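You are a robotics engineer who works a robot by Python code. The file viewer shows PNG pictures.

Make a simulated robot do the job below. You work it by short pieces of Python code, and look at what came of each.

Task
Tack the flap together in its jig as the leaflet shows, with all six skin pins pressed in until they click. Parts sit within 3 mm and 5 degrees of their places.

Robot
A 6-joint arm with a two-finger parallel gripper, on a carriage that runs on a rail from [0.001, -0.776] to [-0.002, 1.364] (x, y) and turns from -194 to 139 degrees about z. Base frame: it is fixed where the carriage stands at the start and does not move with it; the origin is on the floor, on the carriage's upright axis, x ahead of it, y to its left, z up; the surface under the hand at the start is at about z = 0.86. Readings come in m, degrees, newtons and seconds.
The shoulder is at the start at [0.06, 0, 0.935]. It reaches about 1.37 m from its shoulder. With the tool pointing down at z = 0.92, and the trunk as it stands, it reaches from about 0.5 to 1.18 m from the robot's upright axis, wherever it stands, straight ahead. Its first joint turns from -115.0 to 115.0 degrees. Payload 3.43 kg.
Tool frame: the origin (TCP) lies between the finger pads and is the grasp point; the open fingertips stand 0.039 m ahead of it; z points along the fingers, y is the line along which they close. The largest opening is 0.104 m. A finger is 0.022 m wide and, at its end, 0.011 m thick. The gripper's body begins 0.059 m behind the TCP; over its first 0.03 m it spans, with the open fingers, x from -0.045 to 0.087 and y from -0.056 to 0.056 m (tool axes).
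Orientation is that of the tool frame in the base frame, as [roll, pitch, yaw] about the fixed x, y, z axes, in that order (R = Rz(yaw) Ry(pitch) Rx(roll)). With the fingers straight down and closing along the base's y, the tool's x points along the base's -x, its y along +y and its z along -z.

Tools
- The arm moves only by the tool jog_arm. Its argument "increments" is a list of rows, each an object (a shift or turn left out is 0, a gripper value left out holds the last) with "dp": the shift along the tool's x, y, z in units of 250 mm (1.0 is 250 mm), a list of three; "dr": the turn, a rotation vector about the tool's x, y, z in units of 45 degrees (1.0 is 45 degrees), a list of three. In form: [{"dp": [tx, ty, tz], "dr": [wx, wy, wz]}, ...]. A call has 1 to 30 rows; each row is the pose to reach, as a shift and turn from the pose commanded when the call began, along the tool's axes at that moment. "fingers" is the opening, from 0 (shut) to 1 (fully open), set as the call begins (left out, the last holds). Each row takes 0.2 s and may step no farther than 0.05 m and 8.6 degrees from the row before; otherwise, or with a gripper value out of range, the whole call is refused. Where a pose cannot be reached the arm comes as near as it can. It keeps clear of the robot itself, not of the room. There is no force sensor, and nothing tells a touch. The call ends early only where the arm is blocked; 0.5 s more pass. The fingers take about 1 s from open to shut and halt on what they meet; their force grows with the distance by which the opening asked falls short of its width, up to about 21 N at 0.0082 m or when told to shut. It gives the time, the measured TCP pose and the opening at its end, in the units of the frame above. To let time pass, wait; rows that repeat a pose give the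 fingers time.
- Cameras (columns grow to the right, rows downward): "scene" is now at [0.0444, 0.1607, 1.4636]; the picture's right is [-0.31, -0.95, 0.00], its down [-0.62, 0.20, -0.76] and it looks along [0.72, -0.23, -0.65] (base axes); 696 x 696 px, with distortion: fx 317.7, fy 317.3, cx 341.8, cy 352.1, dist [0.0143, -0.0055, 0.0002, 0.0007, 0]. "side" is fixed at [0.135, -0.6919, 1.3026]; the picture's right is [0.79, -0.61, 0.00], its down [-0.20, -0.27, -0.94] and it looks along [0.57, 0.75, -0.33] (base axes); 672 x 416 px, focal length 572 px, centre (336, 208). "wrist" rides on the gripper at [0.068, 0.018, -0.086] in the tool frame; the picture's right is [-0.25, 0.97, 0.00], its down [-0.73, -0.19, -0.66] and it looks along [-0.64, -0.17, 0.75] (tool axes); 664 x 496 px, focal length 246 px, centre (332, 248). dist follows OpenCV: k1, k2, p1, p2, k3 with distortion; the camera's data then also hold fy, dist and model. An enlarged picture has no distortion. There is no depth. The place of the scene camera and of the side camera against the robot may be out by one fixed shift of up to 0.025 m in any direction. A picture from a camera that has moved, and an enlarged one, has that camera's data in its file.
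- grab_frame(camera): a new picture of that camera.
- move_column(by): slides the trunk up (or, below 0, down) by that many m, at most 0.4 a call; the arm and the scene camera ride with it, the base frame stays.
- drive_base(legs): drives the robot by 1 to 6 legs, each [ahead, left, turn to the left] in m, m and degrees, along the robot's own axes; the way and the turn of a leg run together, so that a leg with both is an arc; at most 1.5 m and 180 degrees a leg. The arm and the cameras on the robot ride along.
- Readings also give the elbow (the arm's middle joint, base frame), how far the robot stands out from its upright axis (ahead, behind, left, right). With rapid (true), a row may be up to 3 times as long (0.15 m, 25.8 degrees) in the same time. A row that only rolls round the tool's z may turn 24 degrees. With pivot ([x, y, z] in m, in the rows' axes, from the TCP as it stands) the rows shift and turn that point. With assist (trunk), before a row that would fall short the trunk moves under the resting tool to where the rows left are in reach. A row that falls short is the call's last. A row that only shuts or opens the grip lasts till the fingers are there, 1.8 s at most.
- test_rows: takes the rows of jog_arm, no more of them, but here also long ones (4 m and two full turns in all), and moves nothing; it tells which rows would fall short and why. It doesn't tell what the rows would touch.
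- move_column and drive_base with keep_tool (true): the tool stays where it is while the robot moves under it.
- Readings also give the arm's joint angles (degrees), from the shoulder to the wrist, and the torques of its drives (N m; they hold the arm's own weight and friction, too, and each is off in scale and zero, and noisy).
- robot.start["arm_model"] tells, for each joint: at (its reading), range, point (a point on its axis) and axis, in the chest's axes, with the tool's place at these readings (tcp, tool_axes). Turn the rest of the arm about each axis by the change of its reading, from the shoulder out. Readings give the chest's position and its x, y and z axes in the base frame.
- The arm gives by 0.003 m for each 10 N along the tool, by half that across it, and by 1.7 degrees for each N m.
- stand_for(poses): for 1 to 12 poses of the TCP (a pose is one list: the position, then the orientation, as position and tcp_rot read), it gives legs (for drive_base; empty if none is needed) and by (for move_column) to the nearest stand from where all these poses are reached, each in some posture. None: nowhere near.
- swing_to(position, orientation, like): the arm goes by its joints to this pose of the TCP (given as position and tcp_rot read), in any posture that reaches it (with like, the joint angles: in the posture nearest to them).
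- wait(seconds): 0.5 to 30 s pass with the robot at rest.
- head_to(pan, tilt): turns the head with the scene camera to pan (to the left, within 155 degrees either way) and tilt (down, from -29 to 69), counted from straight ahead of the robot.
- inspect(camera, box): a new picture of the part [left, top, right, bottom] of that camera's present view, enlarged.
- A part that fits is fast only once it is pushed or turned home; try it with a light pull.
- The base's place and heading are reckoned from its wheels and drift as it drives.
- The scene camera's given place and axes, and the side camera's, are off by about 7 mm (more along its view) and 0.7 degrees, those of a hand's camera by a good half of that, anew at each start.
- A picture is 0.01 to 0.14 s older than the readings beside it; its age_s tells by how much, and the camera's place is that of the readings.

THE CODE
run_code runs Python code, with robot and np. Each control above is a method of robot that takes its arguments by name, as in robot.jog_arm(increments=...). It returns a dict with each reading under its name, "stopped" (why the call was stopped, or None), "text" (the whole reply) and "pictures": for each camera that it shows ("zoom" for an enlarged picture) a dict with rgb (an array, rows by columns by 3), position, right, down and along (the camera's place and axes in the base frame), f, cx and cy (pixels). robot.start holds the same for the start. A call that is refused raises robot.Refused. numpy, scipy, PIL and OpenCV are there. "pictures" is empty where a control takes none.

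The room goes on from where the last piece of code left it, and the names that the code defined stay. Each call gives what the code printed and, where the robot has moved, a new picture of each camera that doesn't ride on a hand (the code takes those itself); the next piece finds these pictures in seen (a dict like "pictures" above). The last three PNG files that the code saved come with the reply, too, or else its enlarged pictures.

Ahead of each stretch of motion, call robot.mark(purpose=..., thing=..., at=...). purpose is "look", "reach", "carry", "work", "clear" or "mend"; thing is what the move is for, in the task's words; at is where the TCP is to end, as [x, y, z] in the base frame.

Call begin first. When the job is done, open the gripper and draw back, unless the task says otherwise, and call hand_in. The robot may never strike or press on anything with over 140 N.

Request:
begin()

```text
The code runs in /workdir/runs/start0.
clock: 0.0
position: [0.7031, 0.0957, 1.2242]
tcp_rot: [-179.9, 0.0, 180.0]
gripper_width: 0.1041
joint angles: [-8.5, 14.2, 0.0, 100.9, 0.0, 64.9, 8.5]
joint torques: [-2.76, -34.61, -3.54, -12.76, -0.12, -0.13, -0.3]
elbow: [0.2709, 0.03, 1.5921]
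trunk travel left (down, up): [-0.55, 0.44]
robot x, y, heading: [0.0017, 0.0009, 0.2]
stands out: [0.763, 0.256, 1.594, 1.006]
chest position: [-0.0001, 0.0011, 0.9352]
chest axes: [[1.0, 0.0, 0.0], [0.0, 1.0, 0.0], [0.0, 0.0, 1.0]]
head pan, tilt: [-18.0, 40.6]
at 0 s; pictures: scene, side
```

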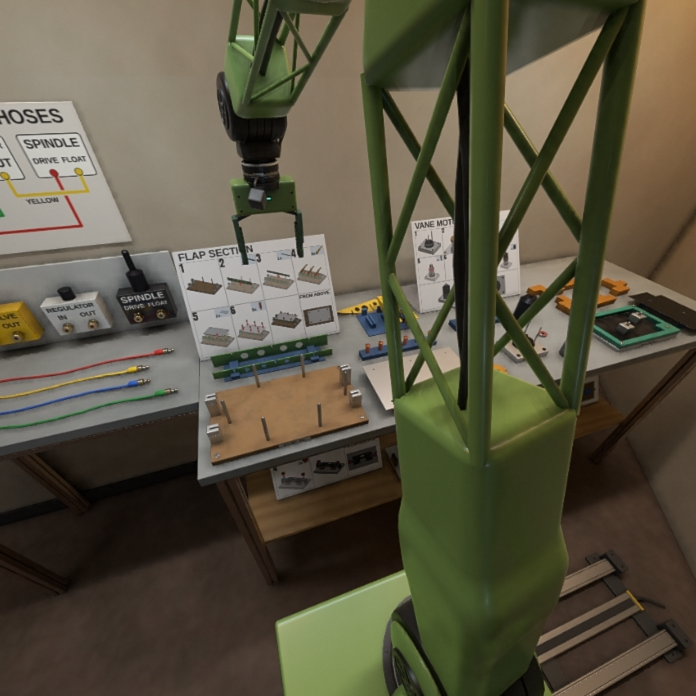

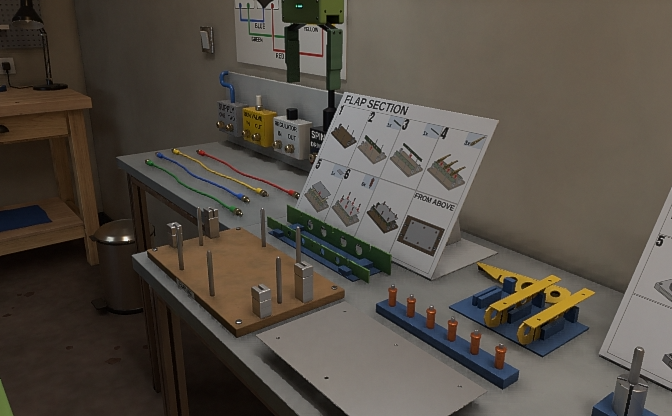

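```python
print(robot.start.keys())
print(robot.start['arm_model'])
from PIL import Image
def save(p,name):
    Image.fromarray(np.asarray(p['rgb']).astype(np.uint8)).save(name)
def zoom(cam,box,name):
    r=robot.inspect(camera=cam,box=box)
    p=r['pictures']['zoom']
    save(p,name)
    return p
p=zoom('side',[290,85,510,290],'a.png')
print({k:v for k,v in p.items() if k!='rgb'}, p['rgb'].shape)
p=zoom('scene',[170,230,345,370],'b.png')
r=robot.grab_frame(camera='wrist'); save(r['pictures']['wrist'],'c.png')
print({k:v for k,v in r['pictures']['wrist'].items() if k!='rgb'})
```

```text
dict_keys(['stopped', 'text', 'clock', 'position', 'tcp_rot', 'gripper_width', 'joint angles', 'joint torques', 'elbow', 'trunk travel left (down, up)', 'robot x, y, heading', 'stands out', 'chest position', 'chest axes', 'head pan, tilt', 'pictures', 'arm_model'])
{'at': [-8.52, 14.24, 0.0, 100.9, 0.0, 64.87, 8.52], 'range': [[-112.0, 112.0], [-18.0, 155.0], [0.0, 0.0], [2.0, 147.0], [-164.0, 164.0], [-115.0, 115.0], [-172.0, 172.0]], 'point': [[0.06, 0.0, -0.1], [0.06, 0.0, 0.0], [0.1103, 0.0075, 0.2006], [0.2723, 0.0318, 0.6574], [0.4236, 0.0545, 0.6369], [0.7036, 0.0964, 0.504], [0.7036, 0.0964, 0.434]], 'axis': [[0.0, 0.0, -1.0], [-0.1481, 0.989, 0.0], [0.0, 0.0, 0.0], [-0.1481, 0.989, 0.0], [0.8953, 0.1341, -0.4247], [-0.1482, 0.989, -0.0001], [0.0, -0.0001, -1.0]], 'slides': [False, False, False, False, False, False, False], 'tcp': [0.7036, 0.0964, 0.2896], 'tool_axes': [[-1.0, -0.0001, 0.0], [-0.0001, 1.0, -0.0001], [0.0, -0.0001, -1.0]]}
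{'position': array([ 0.135 , -0.6919,  1.3026]), 'right': array([ 0.7934, -0.6088,  0.    ]), 'down': array([-0.2038, -0.2656, -0.9423]), 'along': array([ 0.5736,  0.7476, -0.3348]), 'f': 1159.7, 'cx': 206.1, 'cy': 249.6, 'age_s': 0.082} (416, 672, 3)
{'position': array([0.6344, 0.1133, 1.3114]), 'right': array([2.530e-01, 9.674e-01, 8.000e-04]), 'down': array([ 0.7291, -0.1912,  0.6571]), 'along': array([ 0.6358, -0.1658, -0.7538]), 'f': 245.7, 'cx': 332.0, 'cy': 248.0, 'age_s': 0.048}
at 0 s; pictures: a.png, b.png, c.png
```

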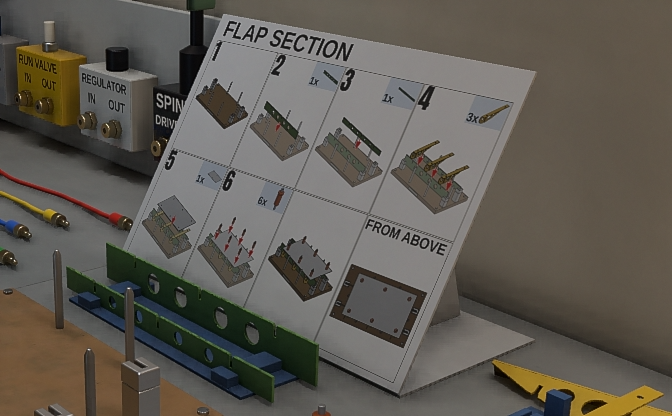

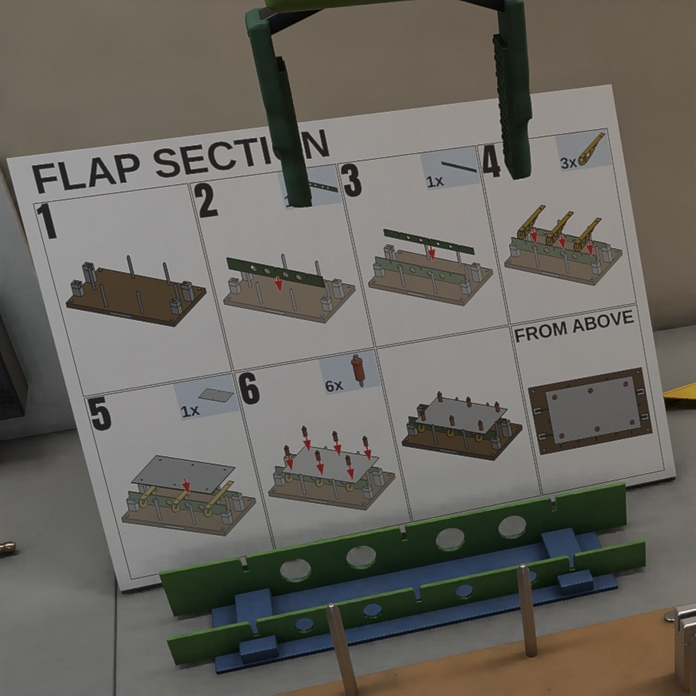

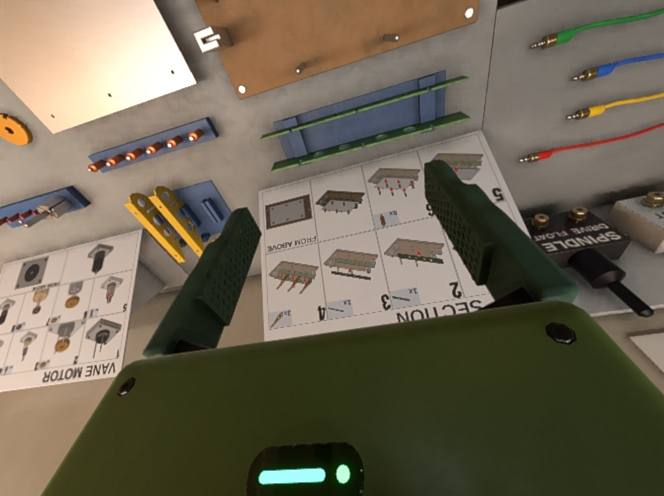

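```python
p=zoom('scene',[180,255,260,335],'a.png')
p=zoom('scene',[255,250,335,330],'b.png')
p=zoom('scene',[190,300,270,380],'c.png')
```

```text
at 0 s; pictures: a.png, b.png, c.png
```

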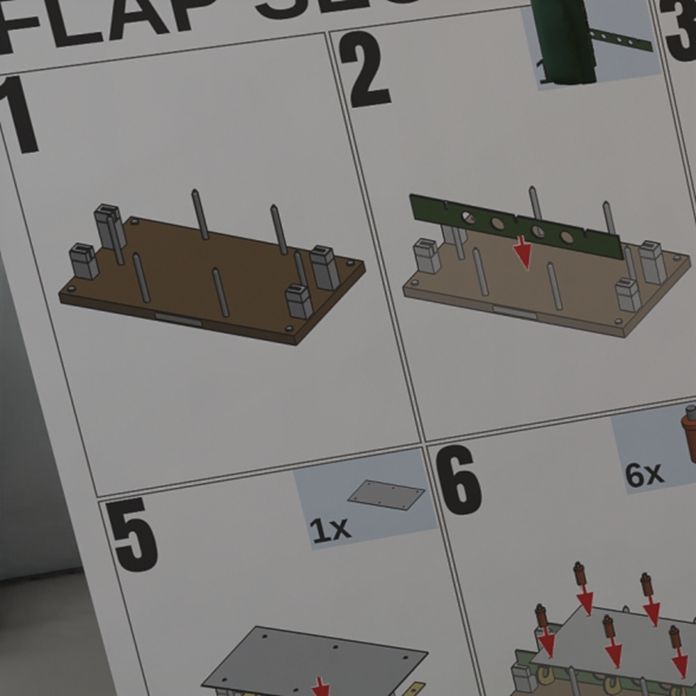

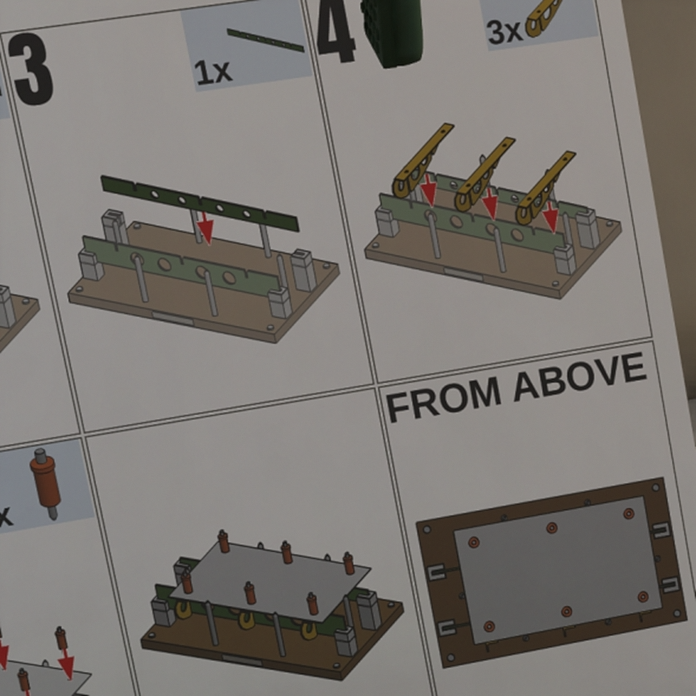

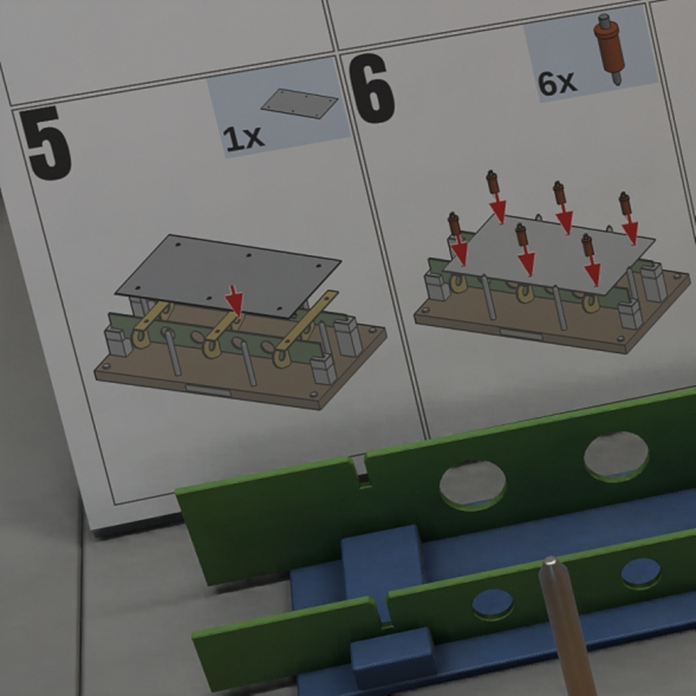

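```python
p=zoom('side',[135,190,360,340],'a.png')
p=zoom('side',[440,250,610,365],'b.png')
p=zoom('side',[250,270,530,416],'c.png')
```

```text
at 0 s; pictures: a.png, b.png, c.png
```

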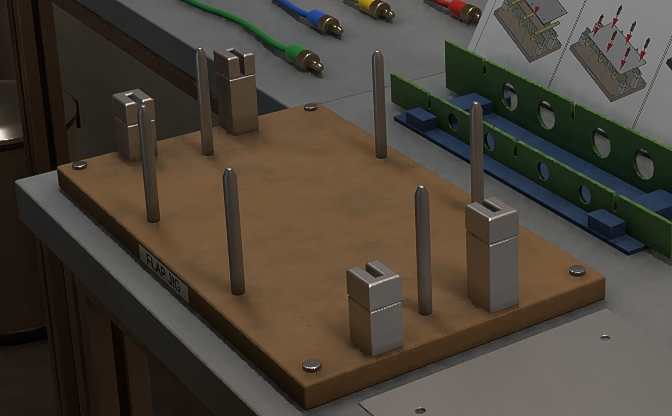

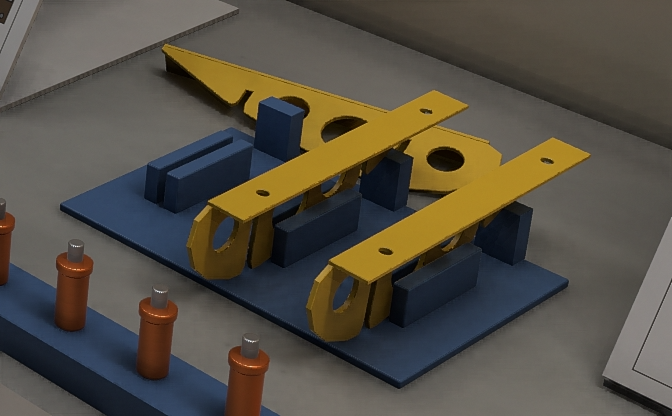

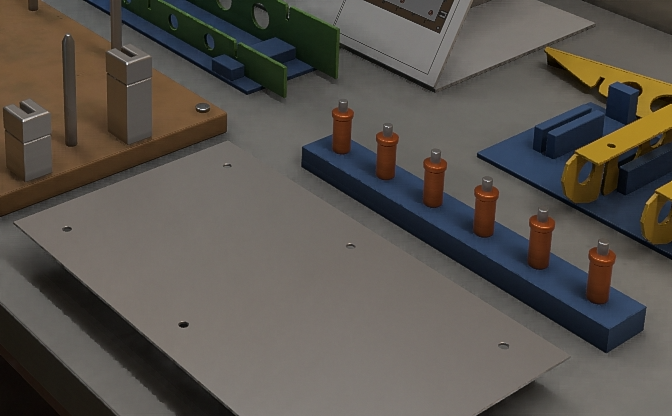

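```python
p=zoom('side',[465,255,577,325],'a.png')
p=zoom('scene',[330,285,440,395],'b.png')
p=zoom('wrist',[80,110,260,280],'c.png')
```

```text
at 0 s; pictures: a.png, b.png, c.png
```

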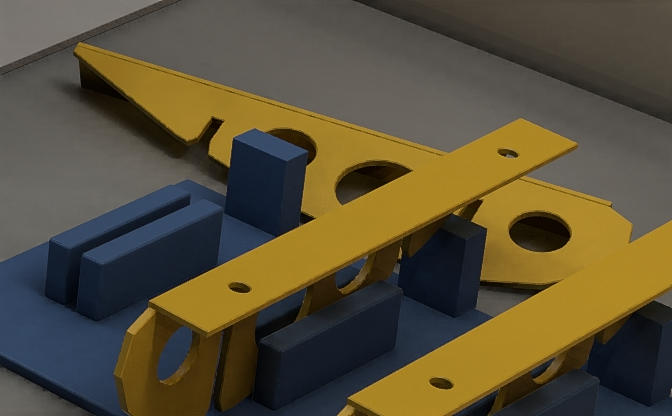

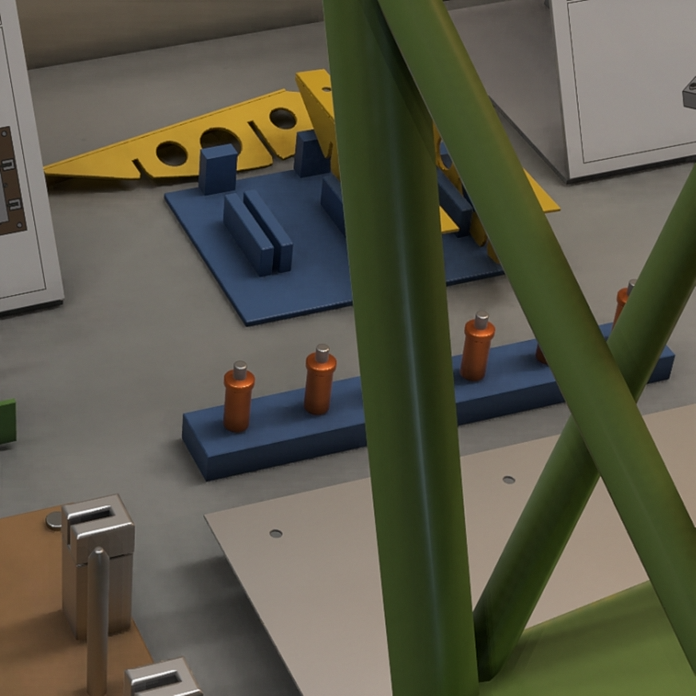

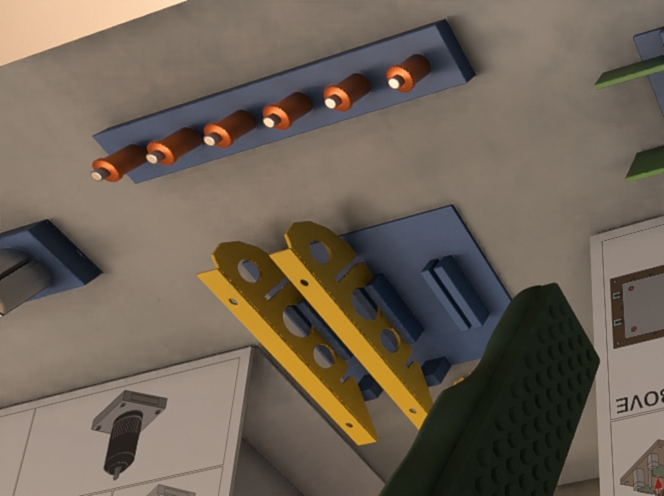

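```python
p=zoom('scene',[195,320,375,500],'a.png')
p=zoom('wrist',[250,40,480,200],'b.png')
p=zoom('side',[255,195,400,290],'c.png')
```

```text
at 0 s; pictures: a.png, b.png, c.png
```

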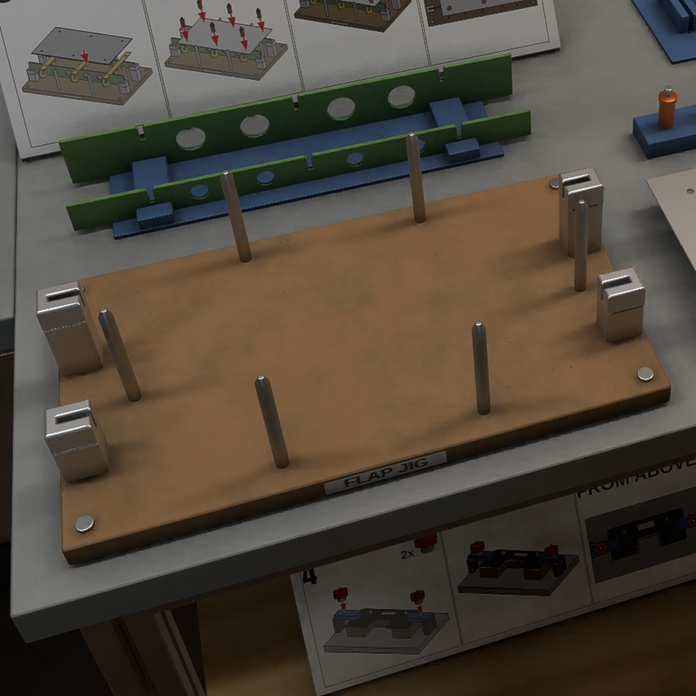

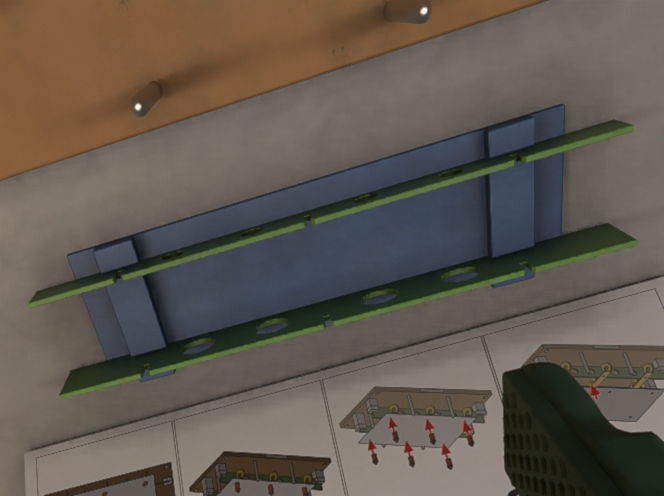

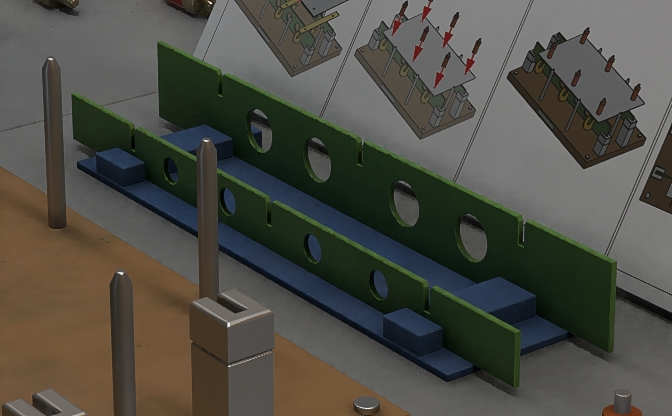

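```python
import time, cv2, pickle
from scipy.spatial.transform import Rotation as Rot
from scipy.optimize import least_squares
from PIL import ImageDraw
np.set_printoptions(precision=4,suppress=True,linewidth=160)
def Rof(rpy): return Rot.from_euler('xyz',rpy,degrees=True).as_matrix()
def rpyof(R): return Rot.from_matrix(R).as_euler('xyz',degrees=True)
t=time.time()
r=robot.inspect(camera='wrist',box=[200,0,310.667,82.667])
print(time.time()-t, r.keys(), r['text'])
print({k:v for k,v in r['pictures']['zoom'].items() if k!='rgb'})
r=robot.inspect(camera='scene',box=[200,360,316,476])
print({k:v for k,v in r['pictures']['zoom'].items() if k!='rgb'})
print({k:v for k,v in robot.start['pictures']['scene'].items() if k!='rgb'})
r=robot.grab_frame(camera='wrist'); print(r['text']); print(r.keys())
```

```text
1.1345319747924805 dict_keys(['stopped', 'text', '6.00 times; it has an f, cx and cy of its own', 'pictures']) 6.00 times; it has an f, cx and cy of its own
{'position': array([0.6344, 0.1133, 1.3114]), 'right': array([0.253 , 0.9674, 0.0008]), 'down': array([ 0.7291, -0.1912,  0.6571]), 'along': array([ 0.6358, -0.1658, -0.7538]), 'f': 1473.9, 'cx': 791.7, 'cy': 1487.4, 'age_s': 0.048}
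{'position': array([0.0444, 0.1607, 1.4636]), 'right': array([-0.3094, -0.9509,  0.    ]), 'down': array([-0.6187,  0.2013, -0.7594]), 'along': array([ 0.7221, -0.235 , -0.6507]), 'f': 1908.4, 'cx': 850.4, 'cy': -47.6, 'age_s': 0.044}
{'position': array([0.0444, 0.1607, 1.4636]), 'right': array([-0.3094, -0.9509,  0.    ]), 'down': array([-0.6187,  0.2013, -0.7594]), 'along': array([ 0.7221, -0.235 , -0.6507]), 'f': 317.7, 'cx': 341.8, 'cy': 352.1, 'fy': 317.3, 'dist': array([ 0.0143, -0.0055,  0.0002,  0.0007,  0.    ]), 'model': 'radial', 'age_s': 0.044}
taken
dict_keys(['stopped', 'text', 'taken', 'pictures'])
at 0 s; pictures: 017_zoom.png, 018_zoom.png
```

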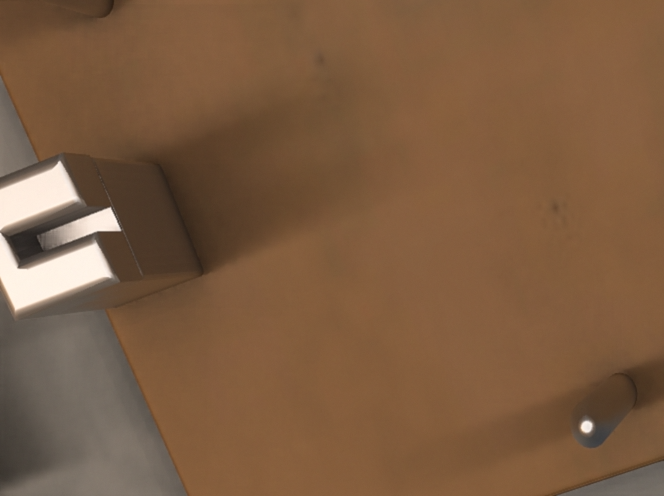

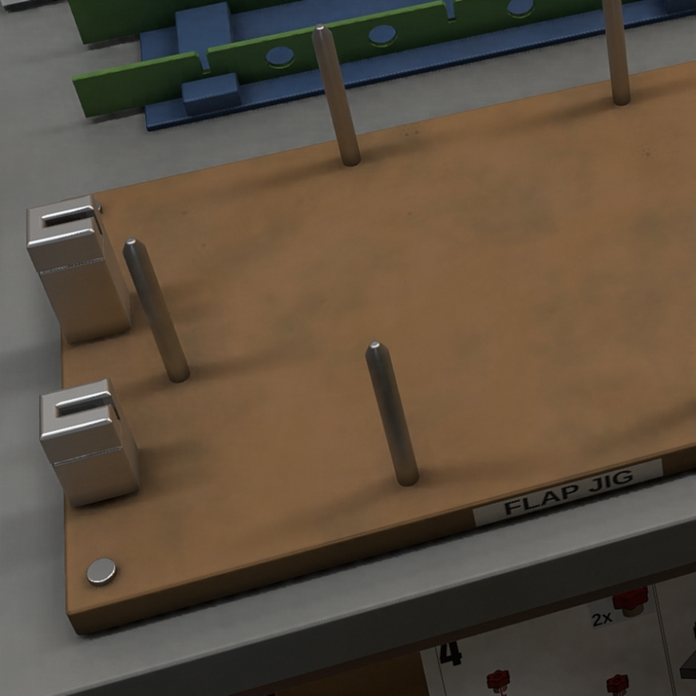

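```python
import os
SIZE={'wrist':(664,496),'scene':(696,696),'side':(672,416)}
F0={'wrist':(245.65,332,248),'scene':(317.7,341.8,352.1),'side':(572,336,208)}
V={}
def mosaic(cam,box,name,s=6.0):
    W,H=SIZE[cam]; f0,cx0,cy0=F0[cam]
    tw,th=W/s,H/s
    l,t,r_,b=box
    nx=max(1,int(np.ceil((r_-l-4)/(tw-4)))); ny=max(1,int(np.ceil((b-t-4)/(th-4))))
    xs=np.linspace(l,max(l,r_-tw),nx); ys=np.linspace(t,max(t,b-th),ny)
    F=f0*s; CX=(cx0-l)*s; CY=(cy0-t)*s
    OW,OH=int(max(r_-l,tw)*s),int(max(b-t,th)*s)
    acc=np.zeros((OH,OW,3),np.float32); wt=np.zeros((OH,OW),np.float32)
    wy=np.minimum(np.arange(H)+1,H-np.arange(H)); wx=np.minimum(np.arange(W)+1,W-np.arange(W))
    w0=np.minimum(np.minimum.outer(wy,wx),20).astype(np.float32)
    for y in ys:
        for x in xs:
            x=min(x,W-tw); y=min(y,H-th)
            p=robot.inspect(camera=cam,box=[float(x),float(y),float(x+tw),float(y+th)])['pictures']['zoom']
            k=F/p['f']
            # continuous coords: pixel i spans [i,i+1]
            M=np.array([[k,0,CX-k*p['cx']+0.5*k-0.5],[0,k,CY-k*p['cy']+0.5*k-0.5]])
            im=cv2.warpAffine(np.asarray(p['rgb']).astype(np.float32),M,(OW,OH),flags=cv2.INTER_CUBIC,borderMode=cv2.BORDER_REPLICATE)
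            w=cv2.warpAffine(w0,M,(OW,OH))
            acc+=im*w[...,None]; wt+=w
    rgb=np.clip(acc/np.maximum(wt,1e-6)[...,None],0,255).astype(np.uint8)
    v=dict(rgb=rgb,cam=cam,f=F,cx=CX,cy=CY,position=np.array(p['position']),R=np.array([p['right'],p['down'],p['along']]).T)
    U,_,Vt=np.linalg.svd(v['R']); v['R']=U@Vt
    V[name]=v
    os.makedirs('views',exist_ok=True); pickle.dump(v,open(f'views/{name}.pkl','wb'))
    return v
def show(name,box=None,out='a.png',scale=None,grid=True,pts=None,gamma=1.0,lines=None):
    v=V[name]; im=v['rgb']; H,W=im.shape[:2]
    if box is None: box=[0,0,W,H]
    l,t,r_,b=[int(round(q)) for q in box]
    if scale is None: scale=min(1400/(r_-l),1100/(b-t))
    c=Image.fromarray(im).crop((l,t,r_,b)).resize((int((r_-l)*scale),int((b-t)*scale)),Image.LANCZOS if scale<1 else Image.BICUBIC)
    if gamma!=1.0: c=Image.fromarray((255*(np.asarray(c)/255.)**gamma).astype(np.uint8))
    d=ImageDraw.Draw(c)
    if grid:
        step=[q for q in (5,10,20,50,100,200,500,1000) if q*scale>=70][0]
        for x in range((l//step+1)*step,r_,step):
            d.line([((x-l)*scale,0),((x-l)*scale,8)],fill=(255,255,0)); d.text(((x-l)*scale+2,8),str(x),fill=(255,255,0))
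        for y in range((t//step+1)*step,b,step):
            d.line([(0,(y-t)*scale),(8,(y-t)*scale)],fill=(255,255,0)); d.text((10,(y-t)*scale-5),str(y),fill=(255,255,0))
    if pts is not None:
        for k,(u,w) in (pts.items() if isinstance(pts,dict) else enumerate(pts)):
            x,y=(u-l)*scale,(w-t)*scale
            d.line([(x-5,y),(x+5,y)],fill=(255,0,255)); d.line([(x,y-5),(x,y+5)],fill=(255,0,255)); d.text((x+5,y+3),str(k),fill=(0,255,255))
    if lines is not None:
        for L in lines:
            d.line([((u-l)*scale,(w-t)*scale) for u,w in L],fill=(255,0,255))
    if out: c.save(out)
    return c
t=time.time()
mosaic('wrist',[0,0,500,290],'w0')
mosaic('scene',[190,285,440,485],'s0')
mosaic('side',[130,190,610,416],'d0')
print(time.time()-t,[V[k]['rgb'].shape for k in V])
show('w0',out='a.png');show('s0',out='b.png');show('d0',out='c.png')
```

```text
87.29851961135864 [(1740, 3000, 3), (1200, 1500, 3), (1356, 2880, 3)]
at 0 s; pictures: a.png, b.png, c.png
```

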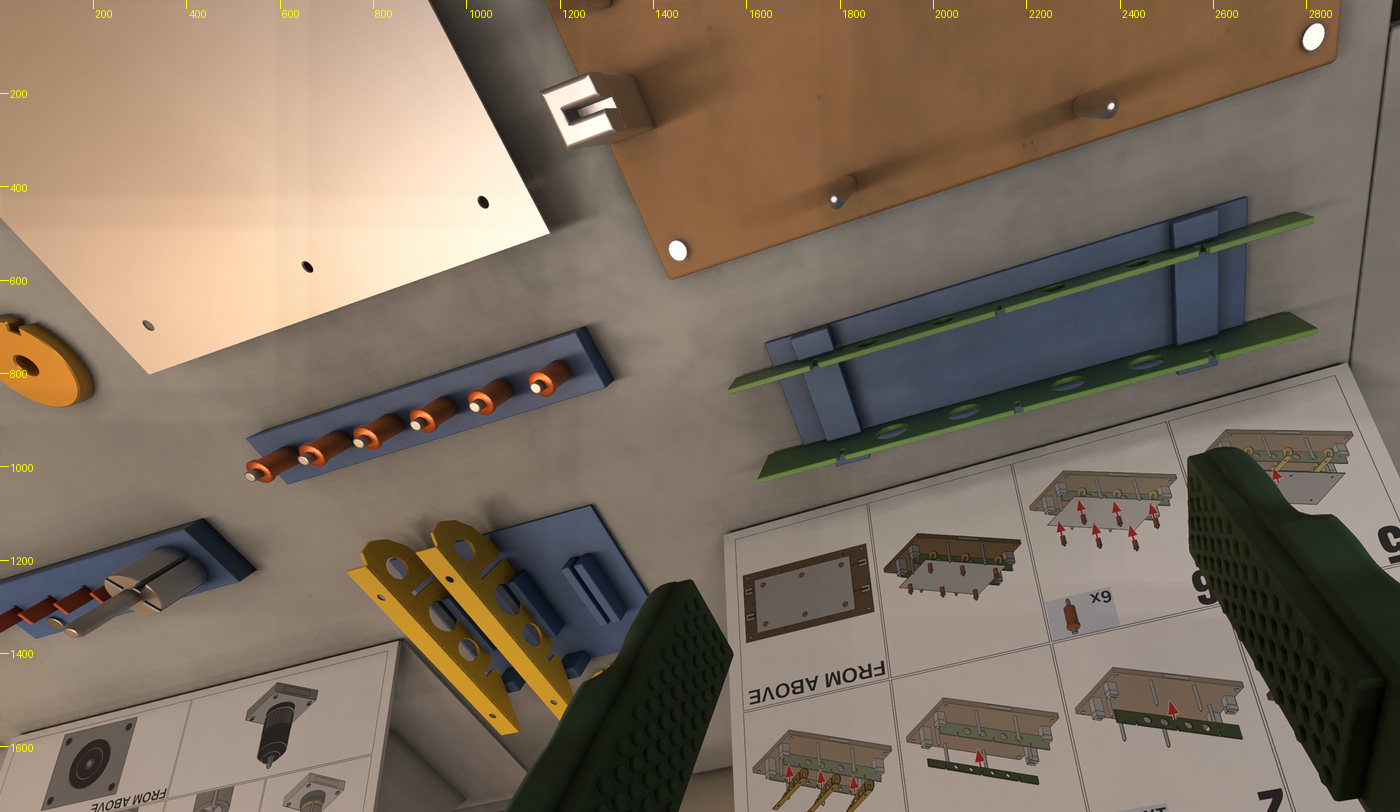

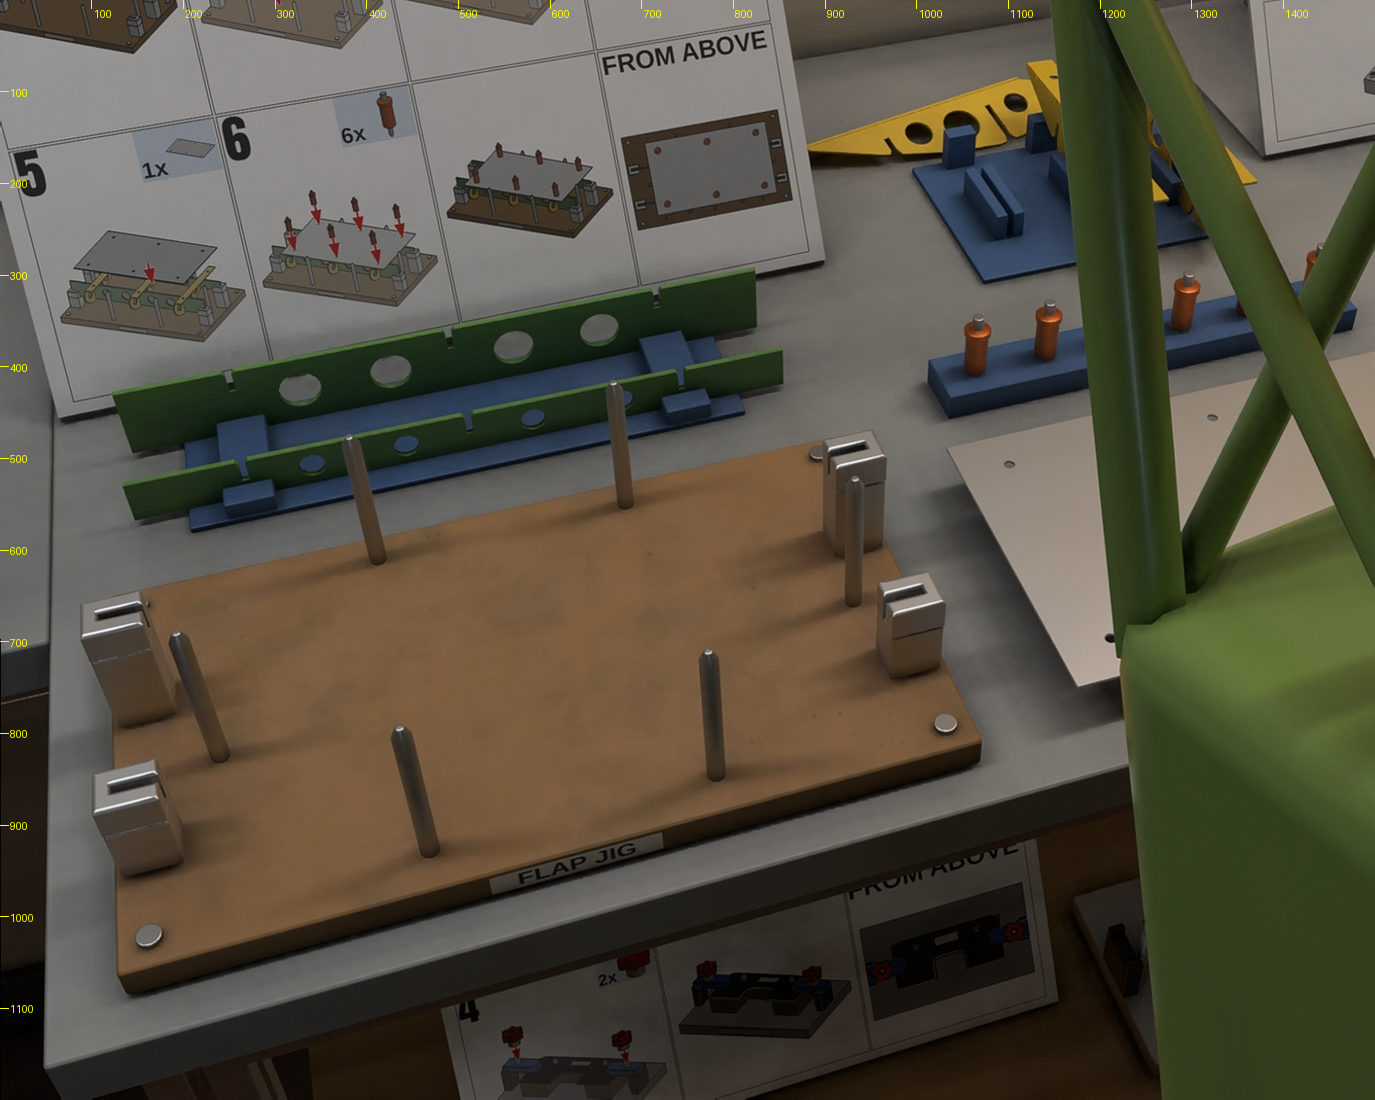

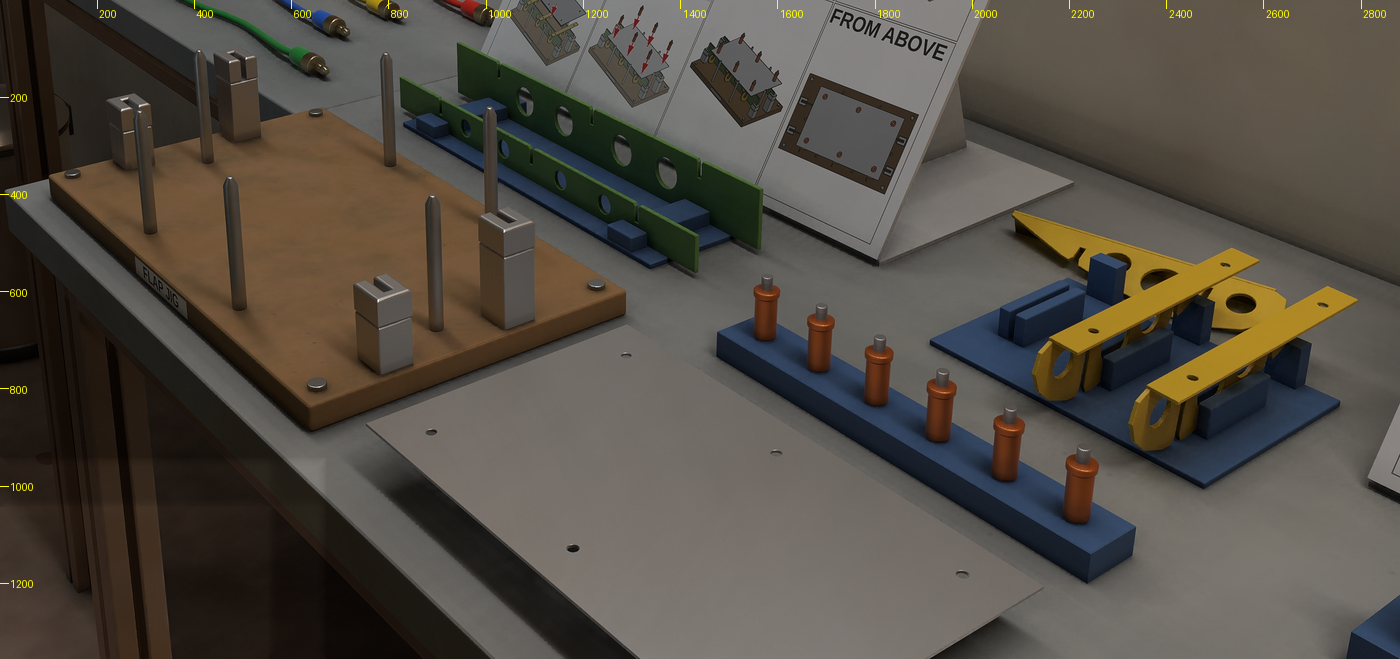

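```python
OBS={}
def addobs(view,d,sc=1.0,off=(0,0)):
    OBS.setdefault(view,{})
    for k,(u,v) in d.items(): OBS[view][k]=np.array([u/sc+off[0],v/sc+off[1]])
def sheet(view,pts,out='a.png',half=25,sc=4,cols=6,gamma=0.8):
    ks=list(pts); n=len(ks); S=2*half*sc
    rows=(n+cols-1)//cols
    im=Image.new('RGB',(cols*(S+4),rows*(S+4)))
    src=V[view]['rgb']
    for i,k in enumerate(ks):
        u,v=pts[k]
        M=np.array([[sc,0,(half-u)*sc+0.5*sc-0.5],[0,sc,(half-v)*sc+0.5*sc-0.5]],float)
        c=cv2.warpAffine(src,M,(S,S),flags=cv2.INTER_CUBIC)
        c=Image.fromarray((255*(c/255.)**gamma).astype(np.uint8)); d=ImageDraw.Draw(c)
        m=S/2
        for a,b in ((-14,-4),(4,14)):
            d.line([(m+a,m),(m+b,m)],fill=(255,0,255)); d.line([(m,m+a),(m,m+b)],fill=(255,0,255))
        d.point((m,m),fill=(255,0,255))
        d.text((2,2),f'{k} {u:.1f},{v:.1f}',fill=(0,255,255))
        im.paste(c,((i%cols)*(S+4),(i//cols)*(S+4)))
    im.save(out)
addobs('w0',dict(scrBR=(678,250),scrBL=(1313.5,37),pBR=(834,199),pBL=(1111,106),pin1=(537,387),pin2=(474,406),pin3=(415,424),pin4=(358,442),pin5=(303,459),pin6=(250,476),hBL=(483,202),hBM=(307,267),hBR=(148,325),cBL=(550,233),cBR=(149,374),
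  r2F=(449,579),r2B=(557,703),r3F=(381,597),r3B=(493,716),S1L=(1317,330),S1R=(758,479),S2L=(1313,219),S2R=(728,391),rackFL=(592,505)),1400/3000)
addobs('s0',dict(scrBR=(817,453),scrFL=(149,935),scrFR=(945,722),pBR=(613,383),pBL=(349,437),pL=(176,633),pR=(855,478),pFL=(399,728),pFR=(708,652),pin1=(978,318),pin2=(1049,302),pin4=(1189,274),pin6=(1321,246),hBL=(1009,464),hBM=(1212,417),hFL=(1110,638),cBL=(947,449),cFL=(1077,686),r2B=(1055,77),S1L=(113,393),S1R=(755,268),S2L=(122,483),S2R=(782,348),rackFL=(985,280)),1100/1200)
addobs('d0',dict(scrBR=(596,285),scrBL=(316,112),scrFL=(72,173),scrFR=(317,384),pBR=(489,108),pBL=(386,54),pL=(199,51),pR=(432,197),pFL=(139,110),pFR=(229,178),pin1=(767,277),pin2=(821,306),pin3=(880,338),pin4=(943,372),pin5=(1011,410),pin6=(1084,449),hBL=(626,354),hBM=(776,452),hBR=(962,573),hFL=(431,432),hFM=(573,548),cBL=(627,325),cBR=(1043,588),cFL=(366,425),r2F=(1093,330),r2B=(1225,264),r3F=(1192,378),r3B=(1323,304),S1L=(459,43),S1R=(762,189),S2L=(402,77),S2R=(698,235),rackFL=(930,341)),1400/2880)
sheet('w0',OBS['w0'],'a.png');sheet('s0',OBS['s0'],'b.png');sheet('d0',OBS['d0'],'c.png')
```

```text
at 0 s; pictures: a.png, b.png, c.png
```

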